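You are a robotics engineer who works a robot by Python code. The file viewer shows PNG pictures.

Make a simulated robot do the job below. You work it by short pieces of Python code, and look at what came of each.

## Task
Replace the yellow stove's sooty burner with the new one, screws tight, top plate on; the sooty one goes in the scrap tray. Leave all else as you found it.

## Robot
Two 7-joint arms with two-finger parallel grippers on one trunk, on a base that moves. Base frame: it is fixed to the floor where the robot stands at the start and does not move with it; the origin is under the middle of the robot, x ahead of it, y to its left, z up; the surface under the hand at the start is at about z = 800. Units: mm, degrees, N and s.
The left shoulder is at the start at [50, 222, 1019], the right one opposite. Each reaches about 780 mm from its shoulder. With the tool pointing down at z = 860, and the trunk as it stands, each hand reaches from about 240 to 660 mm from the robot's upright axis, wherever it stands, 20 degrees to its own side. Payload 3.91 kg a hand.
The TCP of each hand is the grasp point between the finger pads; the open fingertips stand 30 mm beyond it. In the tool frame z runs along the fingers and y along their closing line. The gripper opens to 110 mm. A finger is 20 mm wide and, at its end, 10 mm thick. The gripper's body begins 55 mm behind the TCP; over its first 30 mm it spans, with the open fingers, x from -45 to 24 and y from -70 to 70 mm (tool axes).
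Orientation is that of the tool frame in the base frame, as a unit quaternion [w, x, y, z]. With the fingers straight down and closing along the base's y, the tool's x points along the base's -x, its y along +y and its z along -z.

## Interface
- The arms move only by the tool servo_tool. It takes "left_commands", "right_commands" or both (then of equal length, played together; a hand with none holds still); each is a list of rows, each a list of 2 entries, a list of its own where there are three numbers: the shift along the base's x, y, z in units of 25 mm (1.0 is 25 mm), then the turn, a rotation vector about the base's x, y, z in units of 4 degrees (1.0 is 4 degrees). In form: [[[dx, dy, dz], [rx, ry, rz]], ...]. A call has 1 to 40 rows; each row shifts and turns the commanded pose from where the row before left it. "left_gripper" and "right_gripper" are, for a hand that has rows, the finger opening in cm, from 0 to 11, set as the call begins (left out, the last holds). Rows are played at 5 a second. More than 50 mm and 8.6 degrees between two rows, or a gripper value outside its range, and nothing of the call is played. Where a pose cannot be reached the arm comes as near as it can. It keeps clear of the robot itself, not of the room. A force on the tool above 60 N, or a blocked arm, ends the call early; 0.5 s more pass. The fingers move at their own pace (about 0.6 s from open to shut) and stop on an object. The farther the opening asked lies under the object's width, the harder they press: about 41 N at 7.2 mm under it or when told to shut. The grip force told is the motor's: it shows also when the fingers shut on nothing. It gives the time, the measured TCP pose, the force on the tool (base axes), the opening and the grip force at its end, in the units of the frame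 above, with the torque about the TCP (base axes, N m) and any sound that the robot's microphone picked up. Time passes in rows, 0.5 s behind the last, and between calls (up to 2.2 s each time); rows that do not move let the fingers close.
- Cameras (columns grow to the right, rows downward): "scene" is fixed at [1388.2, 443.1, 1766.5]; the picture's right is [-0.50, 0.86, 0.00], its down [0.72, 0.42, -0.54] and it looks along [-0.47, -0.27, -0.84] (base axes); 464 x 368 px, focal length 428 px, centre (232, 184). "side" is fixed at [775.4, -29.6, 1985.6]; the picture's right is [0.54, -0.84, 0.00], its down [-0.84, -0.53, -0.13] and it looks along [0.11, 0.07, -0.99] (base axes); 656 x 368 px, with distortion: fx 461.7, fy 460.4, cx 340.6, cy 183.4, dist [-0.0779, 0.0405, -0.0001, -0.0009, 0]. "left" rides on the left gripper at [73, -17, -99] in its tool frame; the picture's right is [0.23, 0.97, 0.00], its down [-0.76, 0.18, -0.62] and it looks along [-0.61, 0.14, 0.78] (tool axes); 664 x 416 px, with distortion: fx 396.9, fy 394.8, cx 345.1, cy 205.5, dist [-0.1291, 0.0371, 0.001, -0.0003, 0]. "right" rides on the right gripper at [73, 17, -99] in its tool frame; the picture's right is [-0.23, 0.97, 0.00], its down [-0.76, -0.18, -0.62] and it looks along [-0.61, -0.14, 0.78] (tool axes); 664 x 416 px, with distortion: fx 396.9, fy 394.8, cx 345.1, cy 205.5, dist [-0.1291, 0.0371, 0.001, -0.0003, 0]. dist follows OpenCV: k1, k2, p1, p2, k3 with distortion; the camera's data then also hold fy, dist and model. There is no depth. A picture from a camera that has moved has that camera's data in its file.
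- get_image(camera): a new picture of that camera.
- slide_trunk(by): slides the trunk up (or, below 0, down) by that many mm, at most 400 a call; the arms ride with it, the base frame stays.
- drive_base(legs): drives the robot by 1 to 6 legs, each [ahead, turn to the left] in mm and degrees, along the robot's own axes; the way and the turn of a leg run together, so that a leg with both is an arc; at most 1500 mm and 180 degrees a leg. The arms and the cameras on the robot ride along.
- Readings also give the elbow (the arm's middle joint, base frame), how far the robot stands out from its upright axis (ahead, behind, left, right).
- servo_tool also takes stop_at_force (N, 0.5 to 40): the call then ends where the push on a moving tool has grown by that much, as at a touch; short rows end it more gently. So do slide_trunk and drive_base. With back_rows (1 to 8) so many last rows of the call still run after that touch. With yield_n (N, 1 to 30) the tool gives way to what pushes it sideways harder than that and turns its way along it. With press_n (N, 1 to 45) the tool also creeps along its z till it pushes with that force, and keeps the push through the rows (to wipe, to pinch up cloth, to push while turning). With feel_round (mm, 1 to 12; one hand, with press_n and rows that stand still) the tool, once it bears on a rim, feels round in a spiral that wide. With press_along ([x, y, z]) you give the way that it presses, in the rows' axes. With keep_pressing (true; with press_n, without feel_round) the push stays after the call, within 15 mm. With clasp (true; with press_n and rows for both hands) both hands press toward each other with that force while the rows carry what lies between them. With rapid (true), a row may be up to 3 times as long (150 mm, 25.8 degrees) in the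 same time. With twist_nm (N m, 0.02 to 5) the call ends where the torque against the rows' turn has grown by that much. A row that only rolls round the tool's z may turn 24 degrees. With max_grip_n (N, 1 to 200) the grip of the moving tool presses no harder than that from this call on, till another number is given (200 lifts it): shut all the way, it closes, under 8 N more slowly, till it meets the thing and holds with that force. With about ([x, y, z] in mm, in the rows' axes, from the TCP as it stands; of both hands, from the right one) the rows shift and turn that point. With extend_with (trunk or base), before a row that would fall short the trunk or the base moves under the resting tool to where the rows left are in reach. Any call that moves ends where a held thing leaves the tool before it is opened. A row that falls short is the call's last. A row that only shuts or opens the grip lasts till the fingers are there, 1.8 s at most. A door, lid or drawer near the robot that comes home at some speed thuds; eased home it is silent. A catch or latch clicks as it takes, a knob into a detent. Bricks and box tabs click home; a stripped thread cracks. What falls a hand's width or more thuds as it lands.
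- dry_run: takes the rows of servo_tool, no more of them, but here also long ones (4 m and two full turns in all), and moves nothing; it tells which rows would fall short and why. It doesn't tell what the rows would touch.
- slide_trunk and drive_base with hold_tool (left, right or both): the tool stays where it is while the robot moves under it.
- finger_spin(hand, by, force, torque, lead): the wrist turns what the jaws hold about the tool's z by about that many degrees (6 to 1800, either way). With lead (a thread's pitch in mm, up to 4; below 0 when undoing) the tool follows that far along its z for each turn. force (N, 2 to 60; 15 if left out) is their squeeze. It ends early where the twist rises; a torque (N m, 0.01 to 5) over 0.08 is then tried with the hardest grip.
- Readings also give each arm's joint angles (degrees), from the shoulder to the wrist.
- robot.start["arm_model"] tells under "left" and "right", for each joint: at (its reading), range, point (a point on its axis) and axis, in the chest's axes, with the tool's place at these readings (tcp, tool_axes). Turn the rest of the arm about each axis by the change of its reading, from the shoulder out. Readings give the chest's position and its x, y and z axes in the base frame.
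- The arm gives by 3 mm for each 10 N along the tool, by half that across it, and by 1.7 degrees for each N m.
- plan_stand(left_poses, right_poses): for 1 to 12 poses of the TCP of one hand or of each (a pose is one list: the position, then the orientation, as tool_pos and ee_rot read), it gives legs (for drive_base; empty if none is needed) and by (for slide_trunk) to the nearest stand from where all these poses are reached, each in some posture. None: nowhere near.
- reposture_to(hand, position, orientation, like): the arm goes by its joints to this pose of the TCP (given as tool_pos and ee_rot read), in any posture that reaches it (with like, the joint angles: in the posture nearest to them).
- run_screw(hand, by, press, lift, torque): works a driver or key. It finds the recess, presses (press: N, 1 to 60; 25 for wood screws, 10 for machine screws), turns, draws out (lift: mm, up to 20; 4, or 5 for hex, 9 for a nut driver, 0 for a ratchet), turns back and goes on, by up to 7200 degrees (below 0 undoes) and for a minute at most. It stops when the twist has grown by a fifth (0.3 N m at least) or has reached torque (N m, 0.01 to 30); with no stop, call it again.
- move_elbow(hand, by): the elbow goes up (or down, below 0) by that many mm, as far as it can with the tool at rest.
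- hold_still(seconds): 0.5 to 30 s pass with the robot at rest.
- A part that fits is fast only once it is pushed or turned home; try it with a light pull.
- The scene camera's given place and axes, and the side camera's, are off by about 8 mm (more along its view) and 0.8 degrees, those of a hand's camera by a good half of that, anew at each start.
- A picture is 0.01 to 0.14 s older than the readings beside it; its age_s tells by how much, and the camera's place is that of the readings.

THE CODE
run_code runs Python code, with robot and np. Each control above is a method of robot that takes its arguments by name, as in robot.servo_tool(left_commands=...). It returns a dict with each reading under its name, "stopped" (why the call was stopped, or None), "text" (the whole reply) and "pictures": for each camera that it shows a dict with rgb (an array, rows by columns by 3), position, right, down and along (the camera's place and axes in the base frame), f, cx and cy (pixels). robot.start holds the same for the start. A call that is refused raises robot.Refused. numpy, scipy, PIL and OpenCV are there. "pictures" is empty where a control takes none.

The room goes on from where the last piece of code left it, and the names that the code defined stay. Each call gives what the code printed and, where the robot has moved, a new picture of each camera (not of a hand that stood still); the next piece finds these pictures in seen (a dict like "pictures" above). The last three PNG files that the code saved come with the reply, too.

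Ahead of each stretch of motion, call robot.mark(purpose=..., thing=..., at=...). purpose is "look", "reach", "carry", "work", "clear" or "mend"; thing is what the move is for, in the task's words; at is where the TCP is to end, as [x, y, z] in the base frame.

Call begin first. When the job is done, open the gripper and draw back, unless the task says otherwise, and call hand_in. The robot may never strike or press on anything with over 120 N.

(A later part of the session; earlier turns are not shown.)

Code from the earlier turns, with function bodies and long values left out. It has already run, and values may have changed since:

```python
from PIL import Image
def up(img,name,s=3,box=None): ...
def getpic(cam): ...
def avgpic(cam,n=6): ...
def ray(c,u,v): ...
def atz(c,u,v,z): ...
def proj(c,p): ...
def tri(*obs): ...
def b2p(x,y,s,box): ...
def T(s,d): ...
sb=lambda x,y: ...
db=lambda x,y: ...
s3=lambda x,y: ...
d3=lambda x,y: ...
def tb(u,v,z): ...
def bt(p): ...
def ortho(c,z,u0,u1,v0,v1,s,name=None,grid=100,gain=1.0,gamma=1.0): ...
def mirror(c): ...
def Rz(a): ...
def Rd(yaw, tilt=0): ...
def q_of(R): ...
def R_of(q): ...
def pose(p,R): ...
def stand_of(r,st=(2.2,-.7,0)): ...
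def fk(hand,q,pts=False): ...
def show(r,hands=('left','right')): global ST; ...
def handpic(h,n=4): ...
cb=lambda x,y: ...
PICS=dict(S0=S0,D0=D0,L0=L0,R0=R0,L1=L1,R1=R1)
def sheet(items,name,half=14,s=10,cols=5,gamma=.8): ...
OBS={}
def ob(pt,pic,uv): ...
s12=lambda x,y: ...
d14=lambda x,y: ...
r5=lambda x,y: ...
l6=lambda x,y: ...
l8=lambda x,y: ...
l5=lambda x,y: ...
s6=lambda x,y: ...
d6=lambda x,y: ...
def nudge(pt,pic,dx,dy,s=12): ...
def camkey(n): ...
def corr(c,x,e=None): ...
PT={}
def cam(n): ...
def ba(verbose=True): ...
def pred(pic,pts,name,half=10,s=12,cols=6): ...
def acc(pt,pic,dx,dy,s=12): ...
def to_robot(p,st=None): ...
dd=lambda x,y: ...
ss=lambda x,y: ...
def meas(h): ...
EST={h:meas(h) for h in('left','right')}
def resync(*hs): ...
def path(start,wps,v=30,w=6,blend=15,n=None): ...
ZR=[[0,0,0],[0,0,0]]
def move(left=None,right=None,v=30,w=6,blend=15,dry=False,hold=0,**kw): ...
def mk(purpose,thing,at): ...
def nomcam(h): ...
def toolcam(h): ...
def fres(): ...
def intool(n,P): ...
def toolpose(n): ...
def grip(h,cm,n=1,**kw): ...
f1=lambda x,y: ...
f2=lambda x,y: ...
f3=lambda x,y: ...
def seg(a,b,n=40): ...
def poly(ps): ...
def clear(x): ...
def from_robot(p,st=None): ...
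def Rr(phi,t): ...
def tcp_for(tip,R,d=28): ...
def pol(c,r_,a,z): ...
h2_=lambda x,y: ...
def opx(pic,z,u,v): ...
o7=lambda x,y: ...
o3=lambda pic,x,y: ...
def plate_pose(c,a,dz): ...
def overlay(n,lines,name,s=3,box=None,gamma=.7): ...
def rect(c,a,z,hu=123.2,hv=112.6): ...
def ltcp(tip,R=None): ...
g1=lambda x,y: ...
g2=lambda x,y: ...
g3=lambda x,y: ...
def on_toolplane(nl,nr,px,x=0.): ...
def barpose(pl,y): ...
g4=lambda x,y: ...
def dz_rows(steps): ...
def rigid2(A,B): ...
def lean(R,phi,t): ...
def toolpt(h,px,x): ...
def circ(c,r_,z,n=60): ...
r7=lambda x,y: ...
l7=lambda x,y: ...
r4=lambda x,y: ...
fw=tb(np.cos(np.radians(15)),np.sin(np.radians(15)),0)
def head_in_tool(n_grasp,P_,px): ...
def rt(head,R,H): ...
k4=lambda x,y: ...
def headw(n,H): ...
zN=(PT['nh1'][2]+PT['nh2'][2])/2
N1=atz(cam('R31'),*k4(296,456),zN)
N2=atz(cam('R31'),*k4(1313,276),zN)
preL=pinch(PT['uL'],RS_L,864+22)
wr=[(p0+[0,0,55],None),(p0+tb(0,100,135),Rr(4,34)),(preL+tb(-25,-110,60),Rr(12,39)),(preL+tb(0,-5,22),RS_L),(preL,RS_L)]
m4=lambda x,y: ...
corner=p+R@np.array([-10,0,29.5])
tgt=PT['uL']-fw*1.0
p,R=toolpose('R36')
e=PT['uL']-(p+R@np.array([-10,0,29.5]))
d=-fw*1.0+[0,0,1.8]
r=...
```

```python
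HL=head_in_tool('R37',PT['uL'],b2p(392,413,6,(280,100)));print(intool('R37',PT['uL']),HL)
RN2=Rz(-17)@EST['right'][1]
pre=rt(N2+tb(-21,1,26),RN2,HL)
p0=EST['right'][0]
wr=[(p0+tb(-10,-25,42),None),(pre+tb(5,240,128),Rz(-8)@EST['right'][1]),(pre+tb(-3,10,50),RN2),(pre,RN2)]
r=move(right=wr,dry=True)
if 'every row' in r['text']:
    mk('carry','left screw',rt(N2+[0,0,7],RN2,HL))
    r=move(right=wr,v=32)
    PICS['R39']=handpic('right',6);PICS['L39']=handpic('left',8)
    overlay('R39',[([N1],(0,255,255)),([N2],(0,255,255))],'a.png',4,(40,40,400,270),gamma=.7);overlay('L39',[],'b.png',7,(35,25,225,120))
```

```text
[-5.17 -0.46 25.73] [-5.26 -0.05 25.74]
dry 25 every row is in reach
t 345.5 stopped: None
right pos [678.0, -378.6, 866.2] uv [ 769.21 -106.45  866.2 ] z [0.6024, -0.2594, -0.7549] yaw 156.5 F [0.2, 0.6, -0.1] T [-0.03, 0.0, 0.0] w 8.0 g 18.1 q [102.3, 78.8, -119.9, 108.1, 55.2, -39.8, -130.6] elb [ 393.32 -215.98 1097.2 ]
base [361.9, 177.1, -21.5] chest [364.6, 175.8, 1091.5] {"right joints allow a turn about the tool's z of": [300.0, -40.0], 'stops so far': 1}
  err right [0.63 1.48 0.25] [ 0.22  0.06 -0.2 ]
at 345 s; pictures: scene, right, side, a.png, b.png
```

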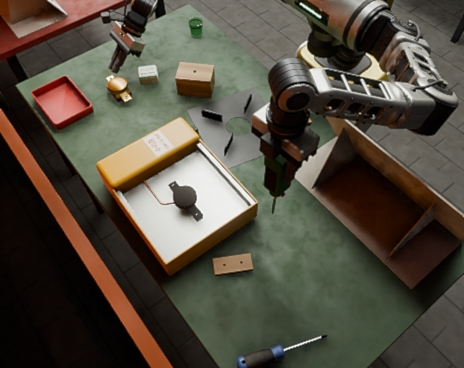

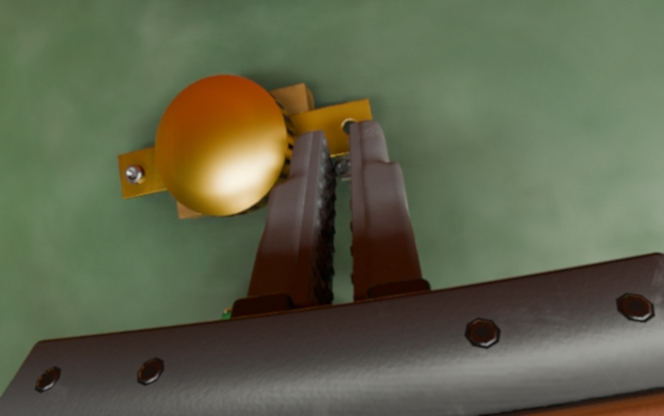

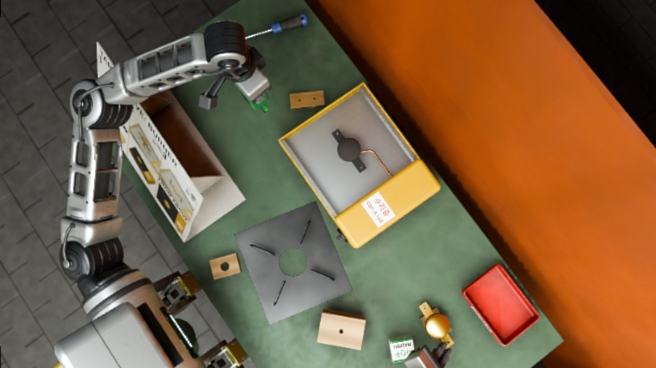

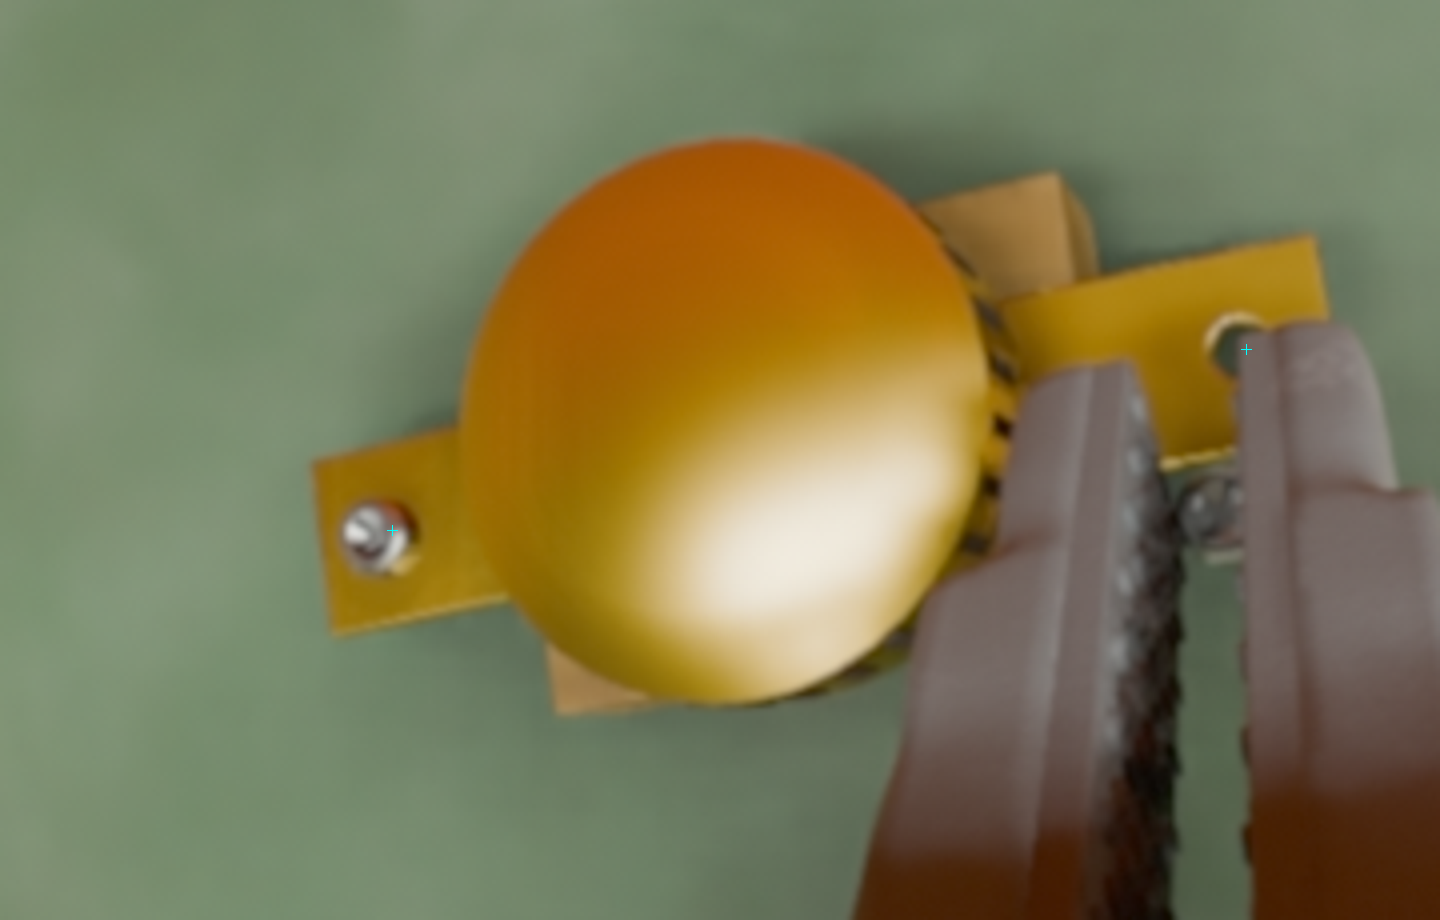

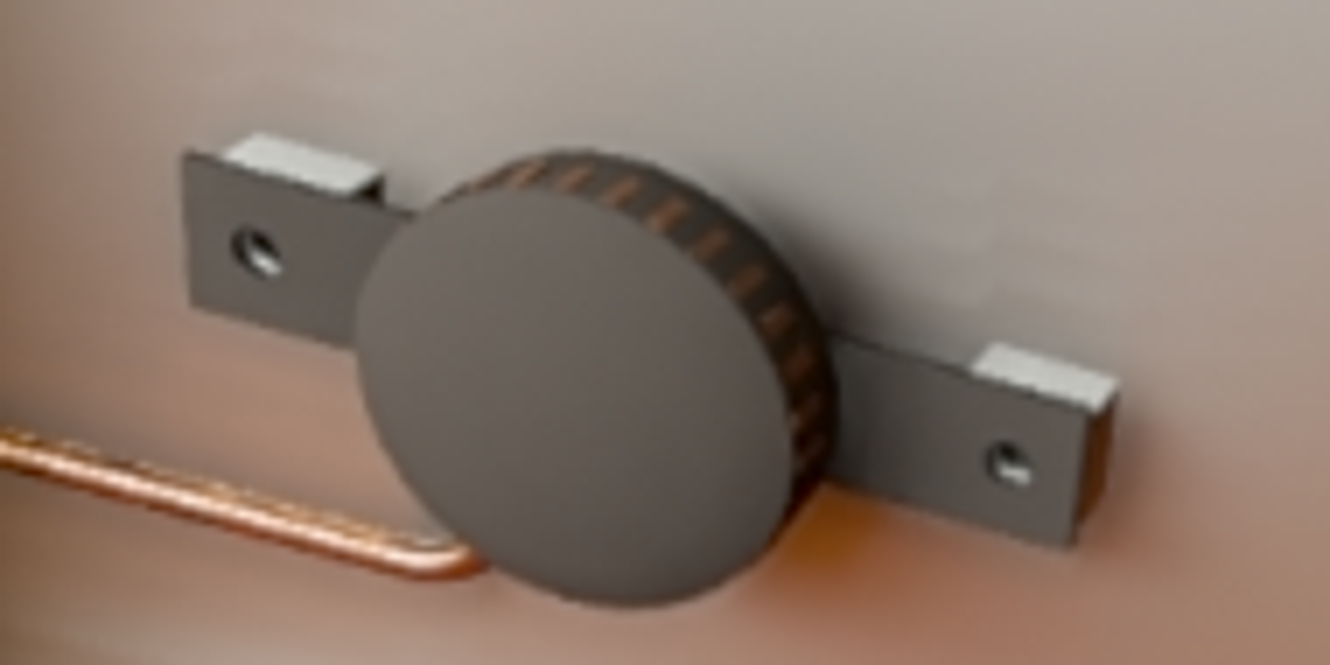

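```python
n4=lambda x,y:b2p(x,y,4,(40,40))
N2b=atz(cam('R39'),*n4(1240,347),zN);C1=atz(cam('R39'),*n4(310,462),zN);C2=atz(cam('R39'),*n4(331,637),zN);print(bt(N2b),bt(N2))
d=N2b+[0,0,19]-headw('R39',HL);print(bt(d))
r=move(right=[(EST['right'][0]+d*[1,1,.3],None),(EST['right'][0]+d,None)],v=10,blend=2)
PICS['R40']=handpic('right',6)
sheet([(k,PICS['R40'],*proj(cam('R40'),P_)) for k,P_ in [('C1',C1),('C2',C2),('N2',N2b),('head',headw('R40',HL))]]+[(k,PICS['R39'],*proj(cam('R39'),P_)) for k,P_ in [('C1',C1),('C2',C2),('N2',N2b),('head',headw('R39',HL))]],'a.png',18,10,4,gamma=.6)
print(bt(N2b-headw('R40',HL)))
```

```text
[ 803.53 -108.85  817.11] [ 803.12 -109.47  817.11]
[20.82 -2.55 -6.65]
t 346.9 stopped: None
right pos [695.5, -388.7, 857.3] uv [ 789.19 -109.51  857.3 ] z [0.6024, -0.2594, -0.7549] yaw 156.5 F [0.2, -0.5, 0.1] T [0.0, -0.01, 0.01] w 8.0 g 18.6 q [100.5, 74.9, -119.7, 102.8, 56.8, -37.3, -131.2] elb [ 416.18 -212.11 1098.9 ]
base [361.9, 177.1, -21.5] chest [364.5, 175.8, 1091.5] {"right joints allow a turn about the tool's z of": [310.0, -50.0], 'stops so far': 1}
  err right [-0.53  0.88 -2.07] [ 0.15  0.05 -0.14]
[  1.43   0.63 -18.04]
at 347 s; pictures: scene, right, side, a.png
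```

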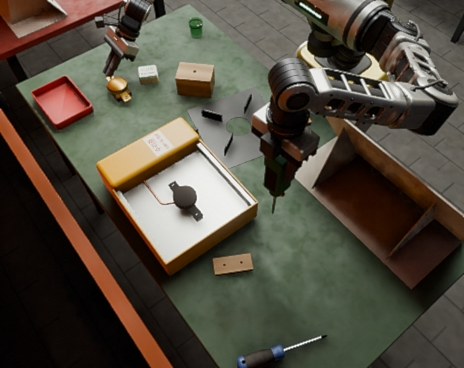

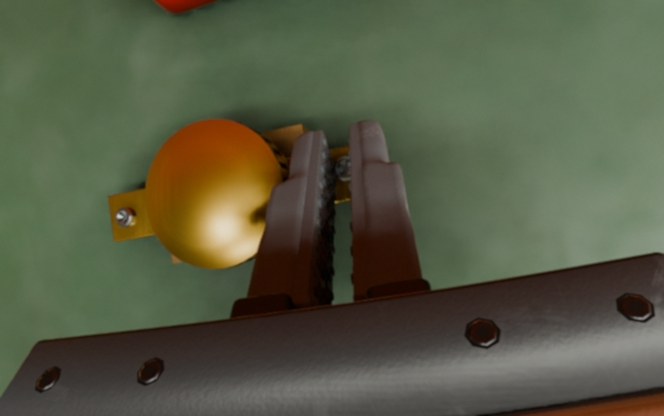

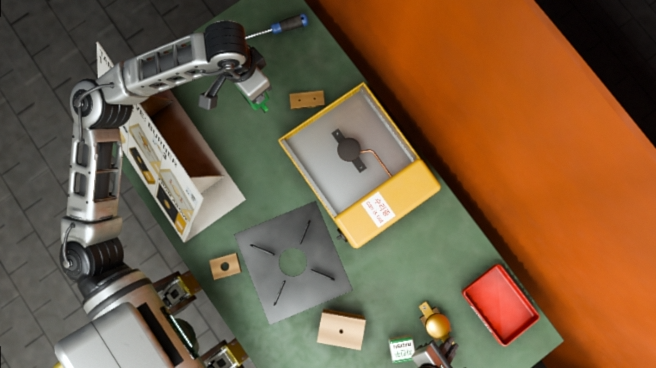

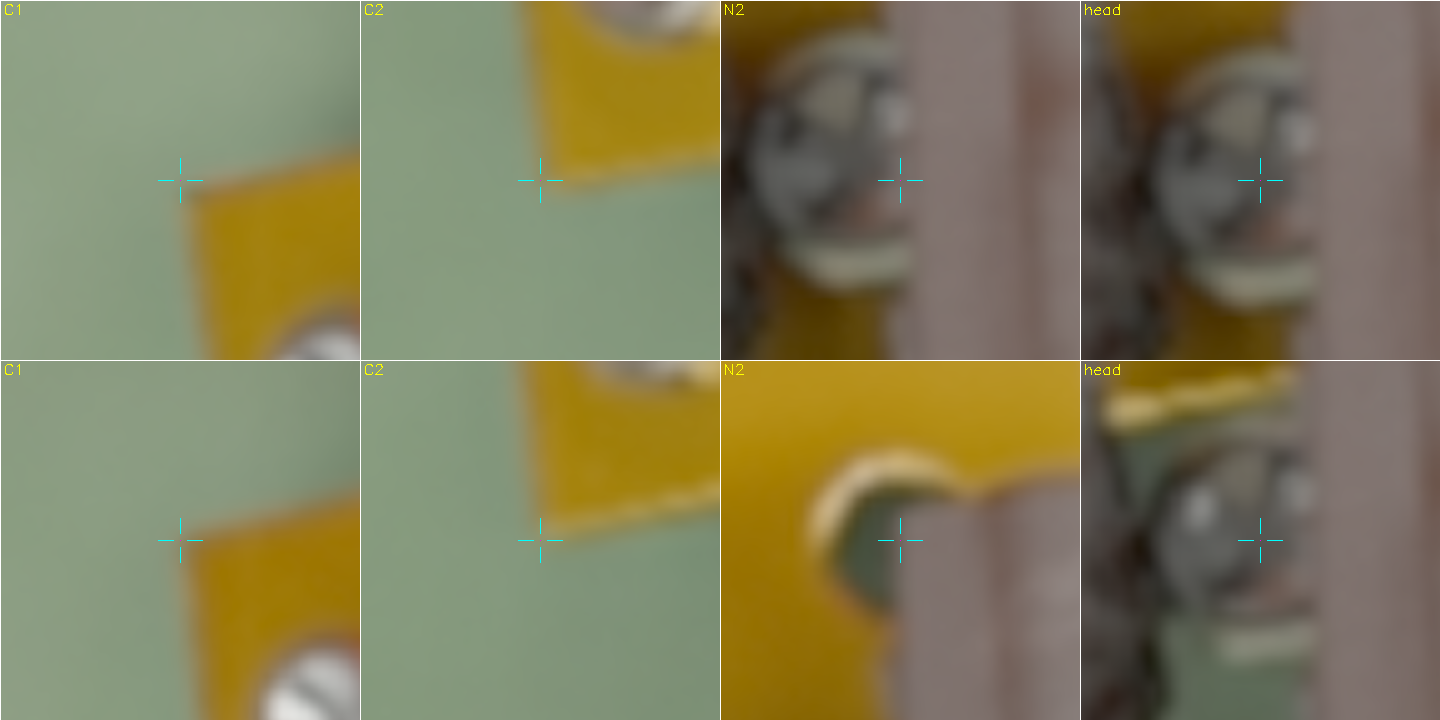

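```python
p0=EST['right'][0]
r=move(right=[(p0+tb(.6,.45,-2),None),(p0+tb(.6,.45,-11),None)],v=1.5,blend=0,stop_at_force=1.5,hold=2)
PICS['R41']=handpic('right',6)
sheet([(k,PICS['R41'],*proj(cam('R41'),P_)) for k,P_ in [('C1',C1),('C2',C2),('N2',N2b),('head',headw('R41',HL))]],'a.png',18,10,4,gamma=.6)
print(bt(N2b-headw('R41',HL)))
```

```text
t 349.4 stopped: None
right pos [696.4, -390.4, 848.9] uv [ 790.64 -110.76  848.9 ] z [0.6024, -0.2594, -0.7549] yaw 156.5 F [-0.9, 0.3, 1.8] T [-0.05, -0.01, 0.02] w 8.0 g 17.9 q [98.8, 74.1, -119.9, 101.8, 55.1, -35.8, -129.6] elb [ 417.72 -208.08 1097.2 ]
base [361.9, 177.1, -21.5] chest [364.5, 175.9, 1091.5] {'left_mean force': [0.11, -0.14, -3.65], 'right_mean force': [0.3, 0.17, 1.0], "right joints allow a turn about the tool's z of": [310.0, -50.0], 'stops so far': 1}
  err right [-0.2  -1.29  1.15] [ 0.11  0.03 -0.1 ]
[ 0.13  1.44 -8.65]
at 349 s; pictures: scene, right, side, a.png
```

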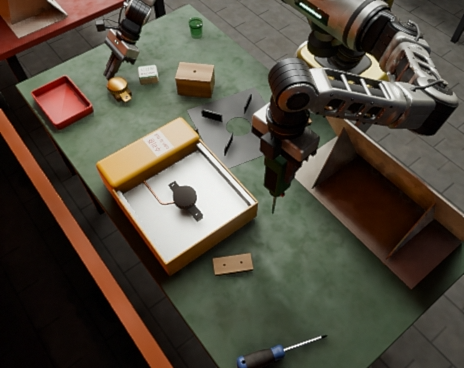

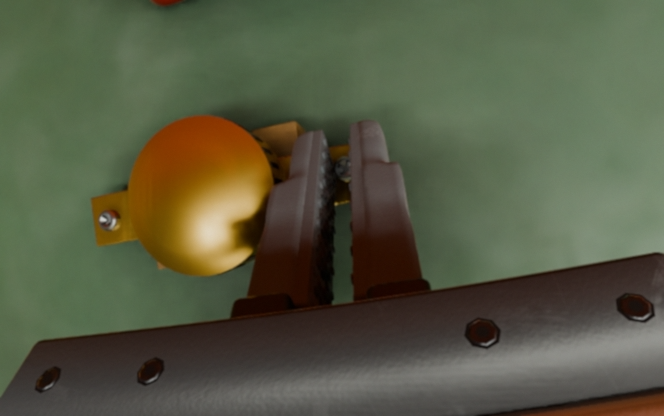

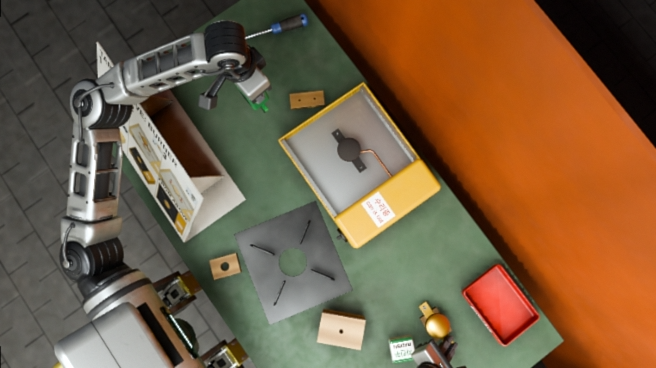

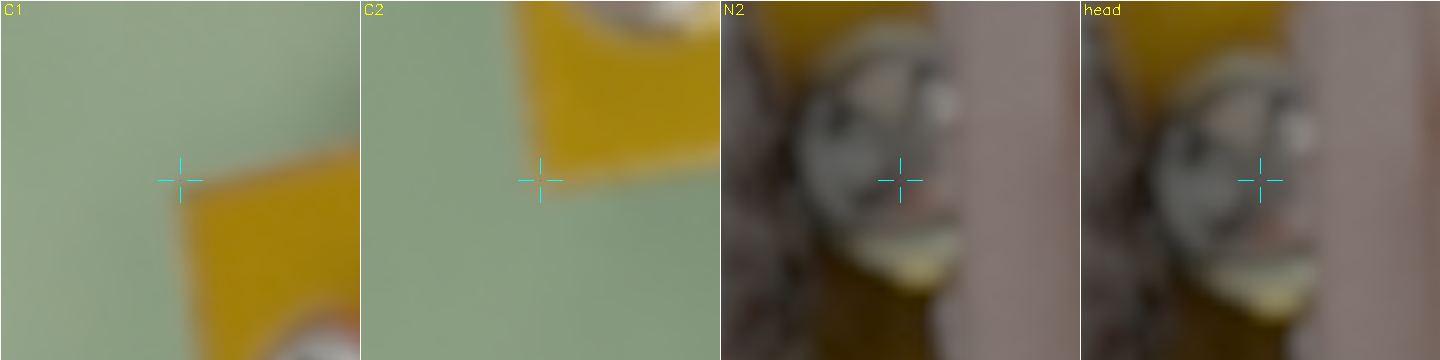

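```python
PICS['S41']=avgpic('scene',10)
Image.fromarray(np.hstack([overlay(n,[([N1],(0,255,255))],None,18,(100,68,140,108),gamma=.8) for n in('S35','S41')])).save('a.png')
ims=[ortho(cam(n),zN,770,845,-135,15,9,None,10,gamma=.7) for n in('R40','R41')];Image.fromarray(np.vstack(ims)).save('b.png')
ims=[ortho(cam(n),zN,770,845,-135,15,9,None,10,gamma=.7) for n in('R39','R31')];Image.fromarray(np.vstack(ims)).save('c.png')
```

```text
at 349 s; pictures: a.png, b.png, c.png
```

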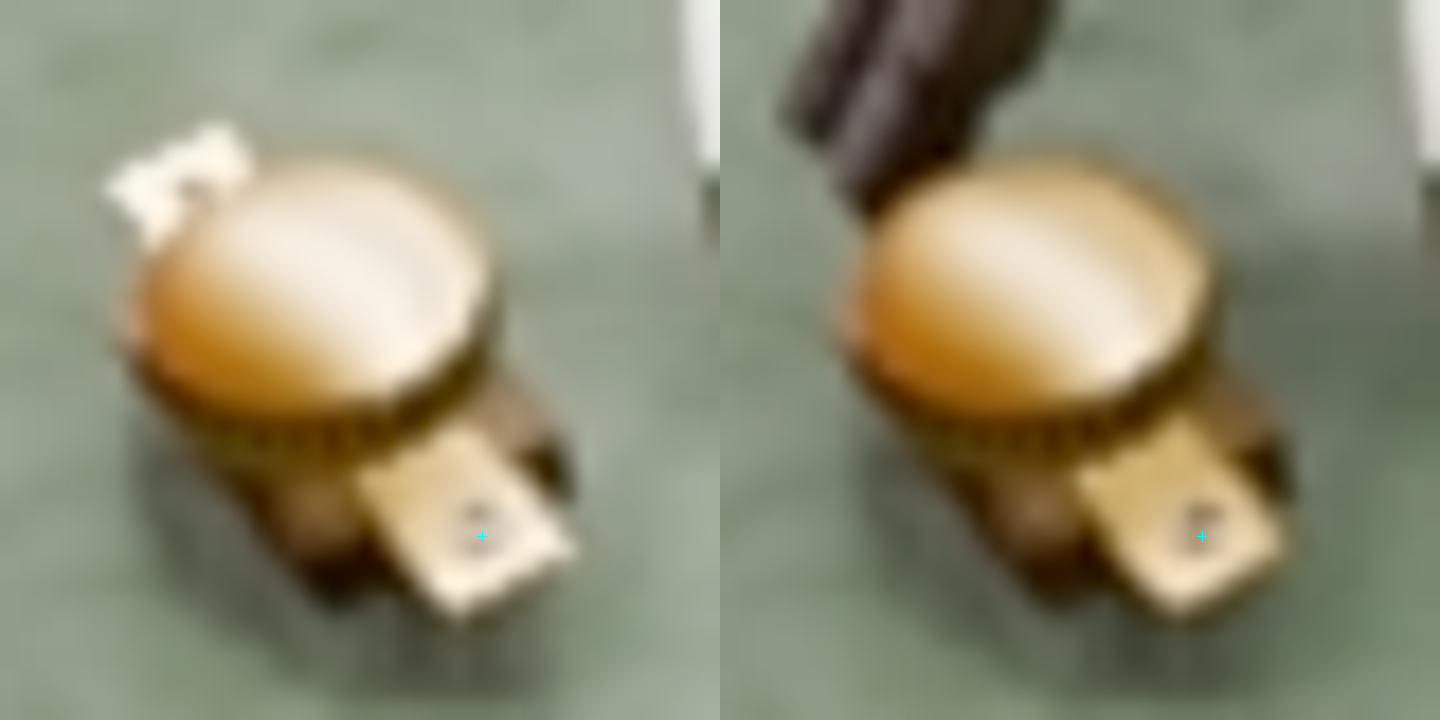

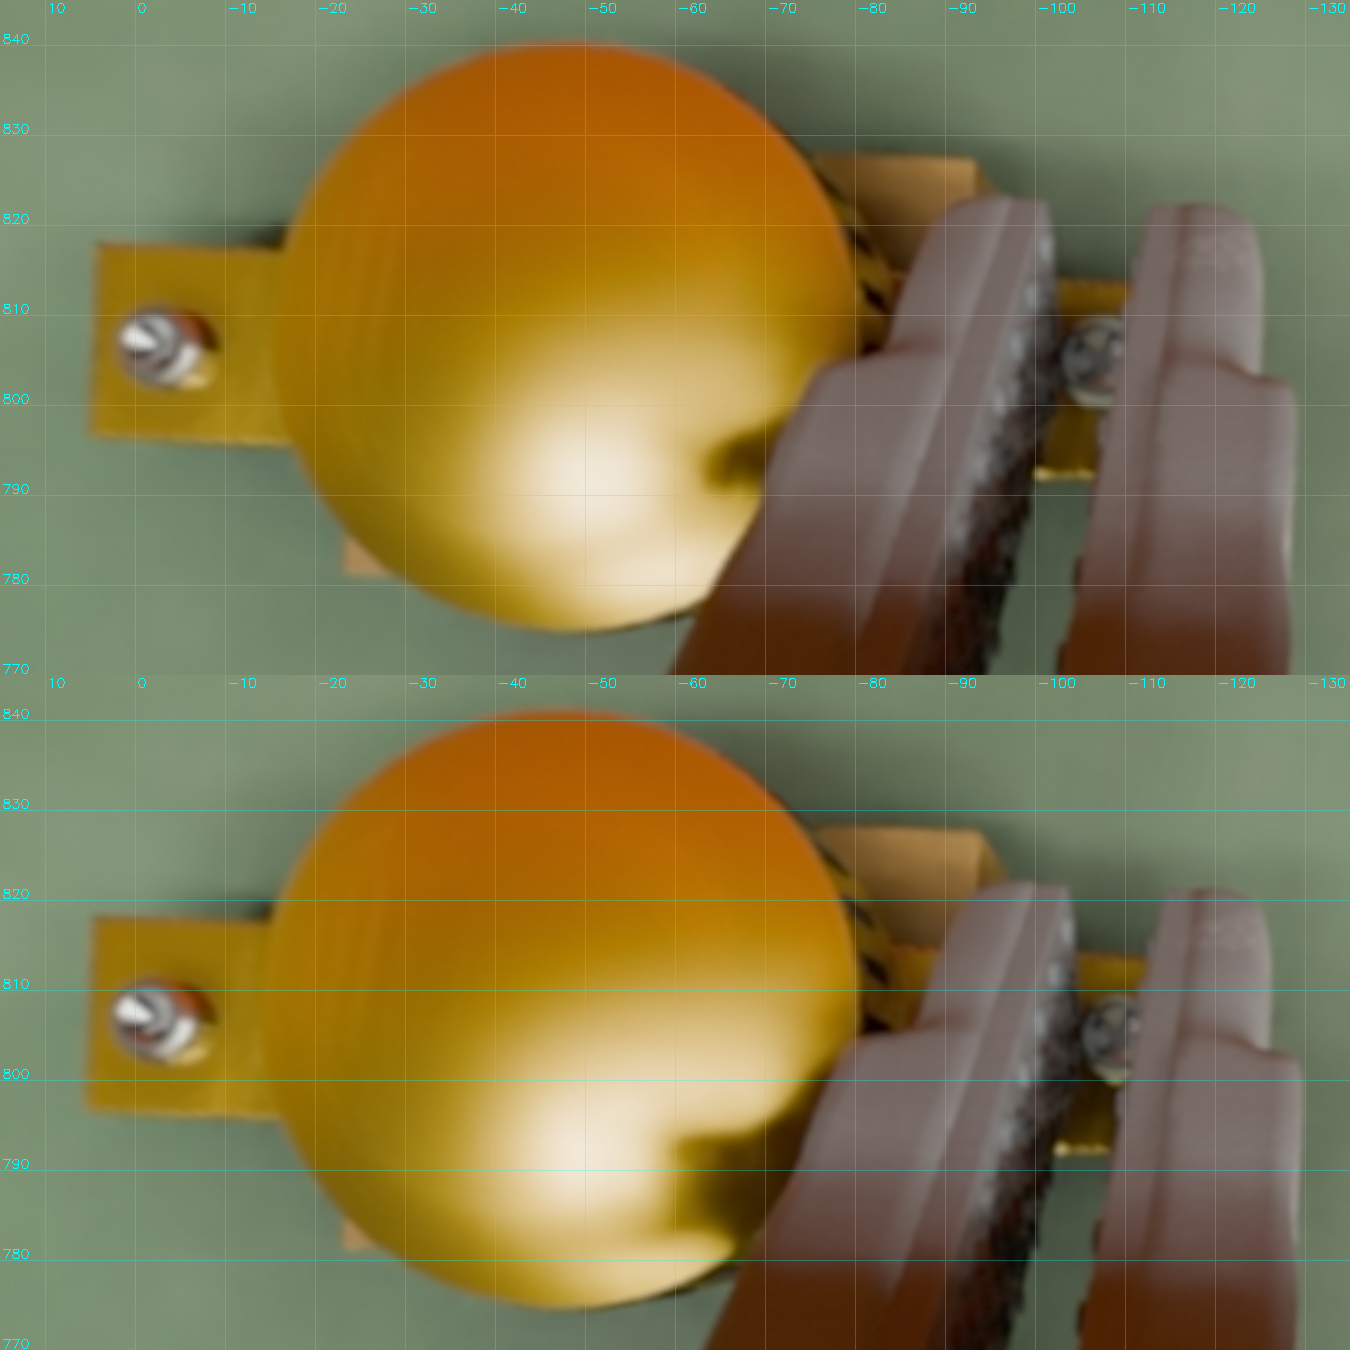

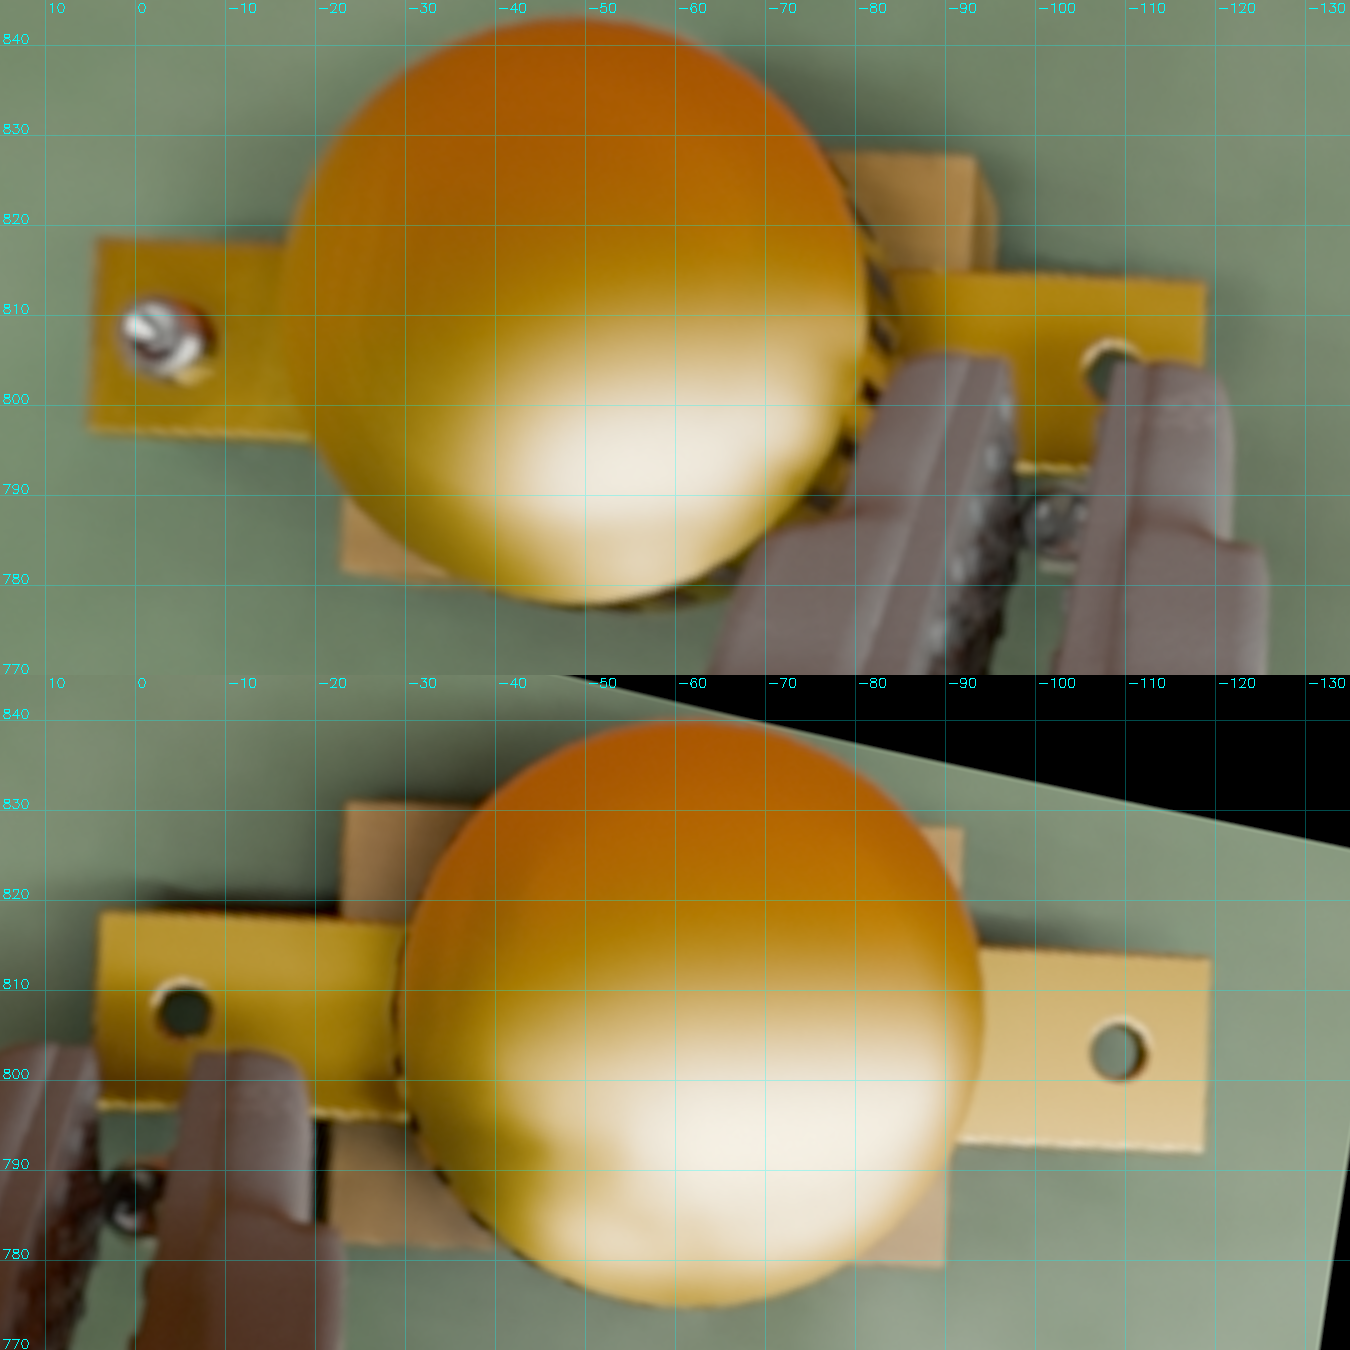

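```python
mk('clear','left screw',EST['right'][0]+[0,0,50])
r=grip('right',1.5,2)
PICS['R42']=handpic('right',4)
overlay('R42',[([N2b],(0,255,255))],'a.png',6,(280,100,410,220),gamma=.55)
OC=(PT['eLn']+PT['eLf']+PT['eRn']+PT['eRf'])/4;print(bt(OC))
d=bt(PT['eLn']+PT['eLf']-PT['eRn']-PT['eRf']);OA=np.degrees(np.arctan2(-d[0],d[1]));print(OA)
NCN=(N1+N2)/2;d=bt(N1-N2);NA=np.degrees(np.arctan2(-d[0],d[1]));print(bt(NCN),NA)
def bgrasp(C,R,zc,back): 
    f=R[:,2]*[1,1,0];f/=np.linalg.norm(f);return np.array([C[0],C[1],zc])-f*back-R@np.array([-10,0,30.])
p0=EST['right'][0]
for phi,t in [(15,33),(20,32),(30,30)]:
    R=Rr(phi,t);g=bgrasp(OC,R,864.5,4);print(phi,t,np.linalg.norm(g-190*R[:,2]-from_robot([50,-222,1091])),[np.linalg.norm(bgrasp(tb(960,-112,0),Rr(phi-a,t),820,4)-190*Rr(phi-a,t)[:,2]-from_robot([50,-222,1091])).round() for a in (0,12)])
for px in [(199,237),(287,214),(309,263),(228,281)]: print(bt(atz(cam('R6'),*px,825)))
ln=[(rect((964,-113),0,825,59,84),(0,255,255))]
a=overlay('R6',ln,None,6,(180,190,330,300));b=overlay('S0',ln,None,10,(20,70,110,136));c=overlay('D0',ln,None,6,(430,250,580,360));Image.fromarray(np.vstack([a,b,c])).resize((600,1320)).save('b.png')
```

```text
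t 350.2 stopped: None
right pos [695.6, -387.9, 847.6] uv [ 788.99 -108.73  847.6 ] z [0.6027, -0.2588, -0.7548] yaw 156.6 F [-0.3, 0.5, 0.7] T [-0.01, -0.01, -0.03] w 14.9 g 0.1 q [98.8, 74.2, -119.8, 102.1, 54.8, -35.9, -129.3] elb [ 417.72 -208.08 1097.2 ]
base [361.9, 177.1, -21.5] chest [364.5, 175.9, 1091.5] {'left_mean force': [-0.05, -0.29, -3.23], 'right_mean force': [-0.22, 0.03, 0.85], "right joints allow a turn about the tool's z of": [310.0, -50.0], 'stops so far': 1}
[888.63 420.45 862.26]
-1.3605472492342958
[805.41 -57.5  817.11] -2.5236578310705897
15 33 555.3806961226392 [np.float64(575.0), np.float64(563.0)]
20 32 555.5827530339344 [np.float64(583.0), np.float64(570.0)]
30 30 559.4952057662533 [np.float64(601.0), np.float64(585.0)]
[ 903.6  -194.25  825.  ]
[889.47 -28.07 825.  ]
[1010.1   -27.31  825.  ]
[1023.94 -193.8   825.  ]
at 350 s; pictures: scene, right, side, a.png, b.png
```

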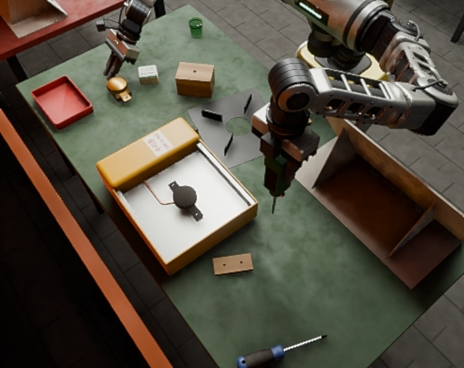

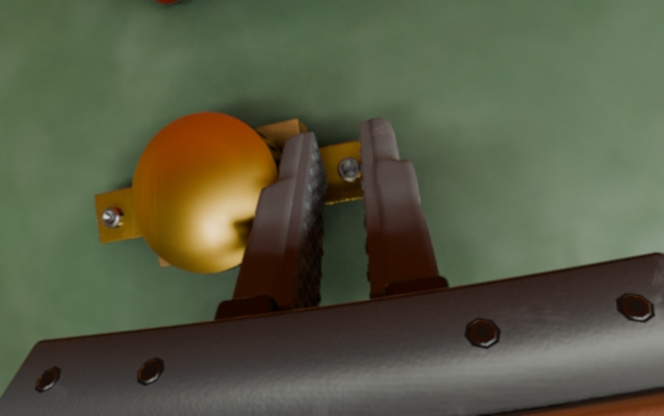

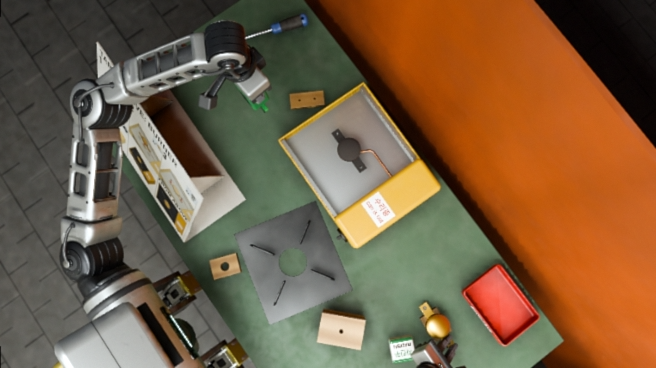

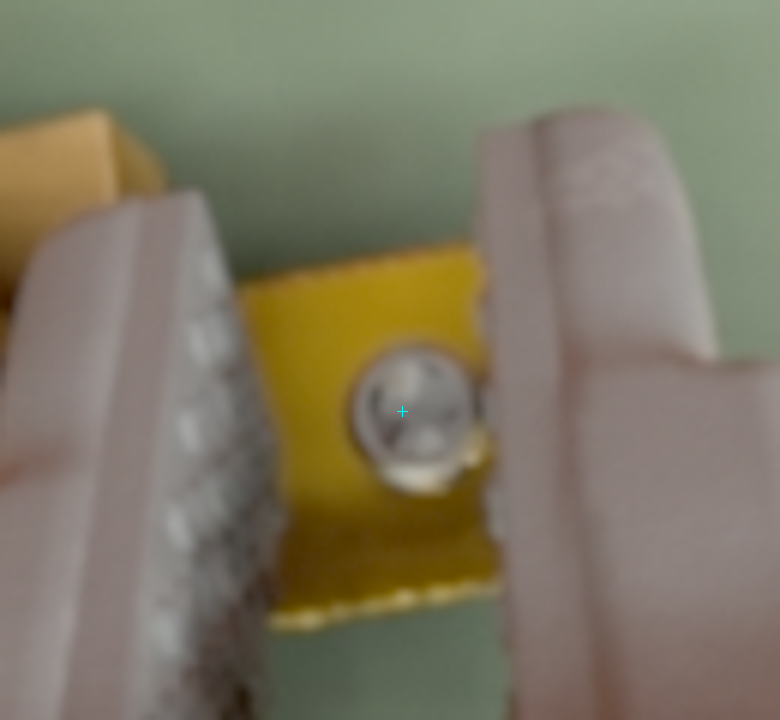

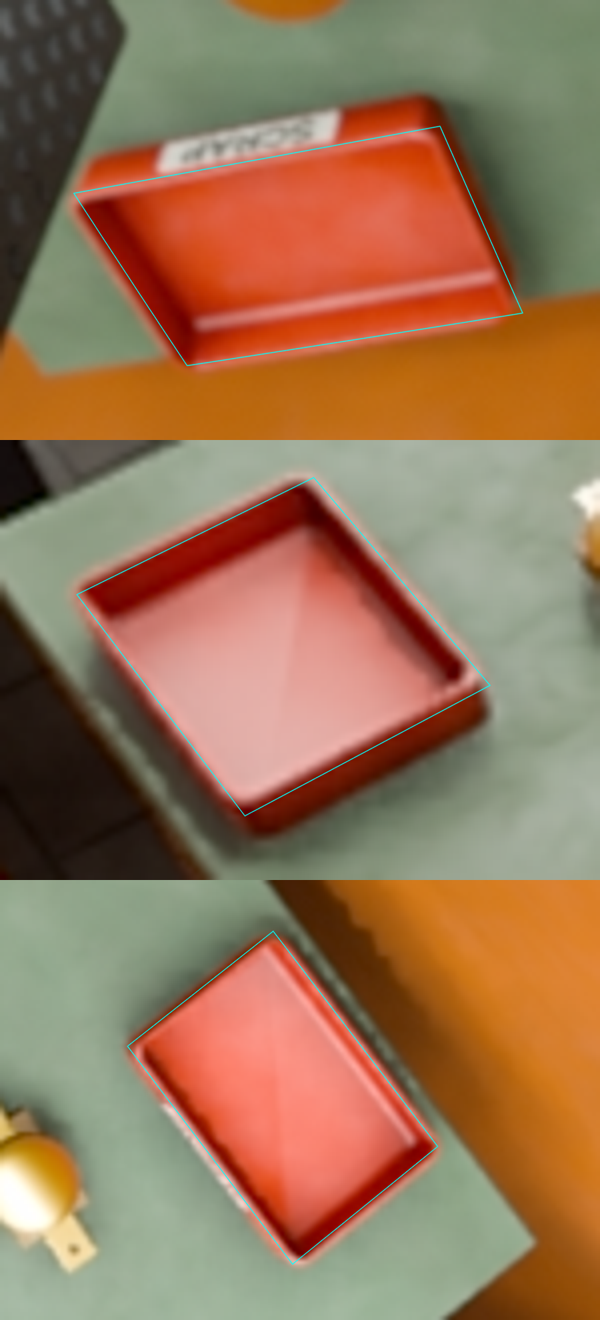

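```python
RO=Rr(15,33);GO=bgrasp(OC,RO,864.8,2.5)
p0=EST['right'][0]
r=move(right=[(p0+[0,0,45],None)],v=25)
wr=[(p0+tb(0,110,135),Rr(3,38)),(GO+tb(-25,-130,85),Rr(12,34)),(GO+tb(0,-5,50),RO),(GO+[0,0,22],RO)]
r=move(right=wr+[(GO,RO)],dry=True)
if 'every row' in r['text']:
    mk('reach','sooty burner',GO)
    r=move(right=wr,v=34,right_gripper=7.6,max_grip_n=200)
    PICS['R43']=handpic('right',6)
    overlay('R43',[([PT[k]],(0,255,255)) for k in('eLn','eLf','eRn','eRf')]+[(circ(bt(OC),29,878),(0,255,255))],'a.png',3,(130,40,580,280),gamma=.55)
    print(toolpose('R43')[0]-GO,EST['right'][0]-GO)
```

```text
t 351.4 stopped: None
right pos [695.5, -388.9, 892.6] uv [ 789.26 -109.69  892.6 ] z [0.6024, -0.2594, -0.7549] yaw 156.5 F [0.9, 0.1, -0.6] T [-0.01, 0.01, 0.02] w 14.9 g 0.1 q [103.9, 76.4, -116.9, 104.5, 61.9, -42.3, -136.0] elb [ 403.01 -212.74 1102.9 ]
base [361.9, 177.1, -21.5] chest [364.5, 175.8, 1091.5] {"right joints allow a turn about the tool's z of": [310.0, -40.0], 'stops so far': 1}
  err right [-1.04  0.6  -0.5 ] [ 0.07  0.02 -0.07]
dry 23 every row is in reach
t 355.8 stopped: None
right pos [971.6, 69.1, 916.4] uv [880.13 417.31 916.4 ] z [0.5401, -0.06, -0.8394] yaw 173.8 F [0.3, -1.7, 0.2] T [-0.01, 0.0, 0.01] w 76.5 g 0.1 q [94.9, -14.3, -104.6, 44.4, 80.0, -59.1, -130.1] elb [ 607.84  162.93 1109.2 ]
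base [361.9, 177.1, -21.5] chest [363.8, 175.7, 1089.8] {"right joints allow a turn about the tool's z of": [310.0, -40.0], 'stops so far': 1}
  err right [ 1.33 -0.98 -1.01] [-0.06  0.09  0.07]
[ 1.44 -0.75 21.47] [ 0.4 -0.3 21.7]
at 356 s; pictures: scene, right, side, a.png
```

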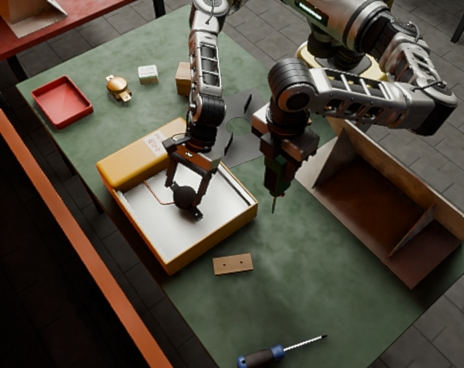

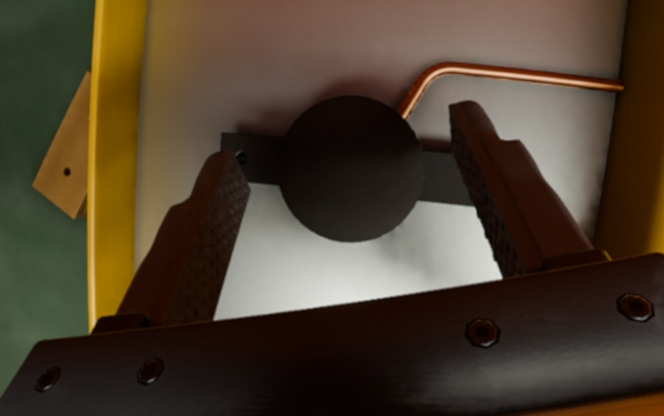

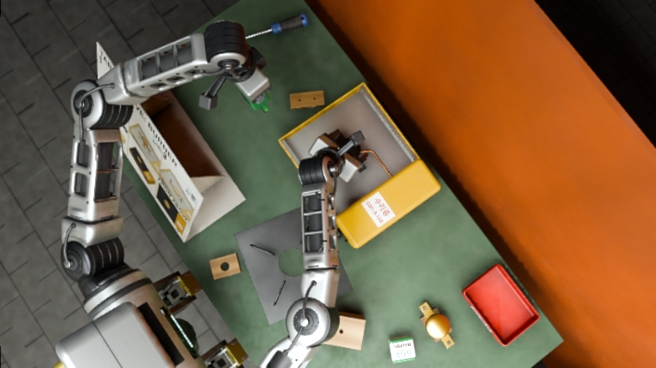

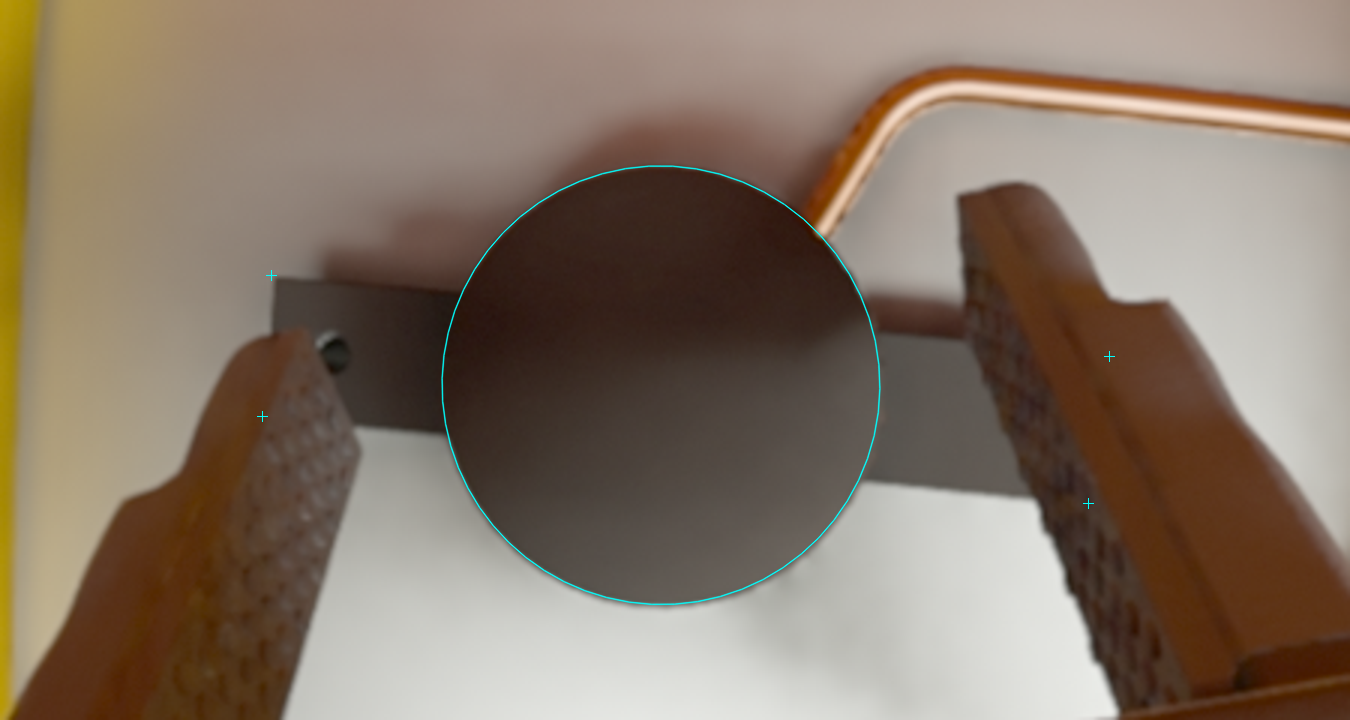

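```python
r=move(right=[(GO+[-1,.3,0],RO)],v=8,stop_at_force=5)
r=grip('right',0,3);PICS['R44']=handpic('right',3);GO_POSE=toolpose('R44')
mk('carry','sooty burner',tb(950,-112,845))
r=move(right=[(EST['right'][0]+[0,0,32],None)],v=4,stop_at_force=9)
PICS['R45']=handpic('right',4);PICS['L45']=handpic('left',6);PICS['S45']=avgpic('scene',6)
overlay('L45',[],'a.png',6,(10,25,230,150),gamma=.6);overlay('S45',[],'b.png',12,(145,155,225,230),gamma=.7)
```

```text
t 357.3 stopped: None
right pos [970.1, 68.6, 895.5] uv [878.91 416.3  895.5 ] z [0.5399, -0.0625, -0.8394] yaw 173.6 F [0.0, 0.2, 0.6] T [-0.02, -0.02, -0.02] w 76.5 g 0.0 q [92.8, -14.1, -105.8, 45.2, 78.0, -57.5, -128.3] elb [ 606.86  161.04 1095.7 ]
base [361.9, 177.1, -21.5] chest [363.7, 175.7, 1089.8] {"right joints allow a turn about the tool's z of": [310.0, -40.0], 'stops so far': 1}
  err right [ 0.83 -1.78  0.09] [-0.14  0.09 -0.08]
t 358.2 stopped: None
right pos [970.2, 68.7, 895.5] uv [878.97 416.43 895.5 ] z [0.5399, -0.0625, -0.8394] yaw 173.6 F [-0.6, -0.6, 1.3] T [0.04, -0.03, 0.03] w 56.3 g 41.0 q [92.7, -14.2, -105.7, 45.1, 78.0, -57.5, -128.4] elb [ 606.86  161.04 1095.7 ]
base [361.9, 177.1, -21.5] chest [363.6, 175.7, 1089.8] {'left_mean force': [-0.05, -0.26, -3.07], 'right_mean force': [-0.4, -0.09, 0.18], "right joints allow a turn about the tool's z of": [310.0, -40.0], 'stops so far': 1}
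t 360.8 stopped: None
right pos [970.2, 70.1, 927.3] uv [878.46 417.74 927.3 ] z [0.5399, -0.0625, -0.8394] yaw 173.6 F [-0.1, 1.0, -2.1] T [0.0, 0.03, 0.03] w 56.3 g 41.5 q [96.7, -13.9, -105.2, 45.9, 81.4, -59.6, -129.4] elb [ 606.43  161.84 1119.2 ]
base [361.9, 177.1, -21.5] chest [363.9, 175.6, 1090.3] {"right joints allow a turn about the tool's z of": [310.0, -40.0], 'stops so far': 1}
  err right [ 0.68  0.25 -0.13] [-0.1   0.06 -0.05]
at 361 s; pictures: scene, right, side, a.png, b.png
```

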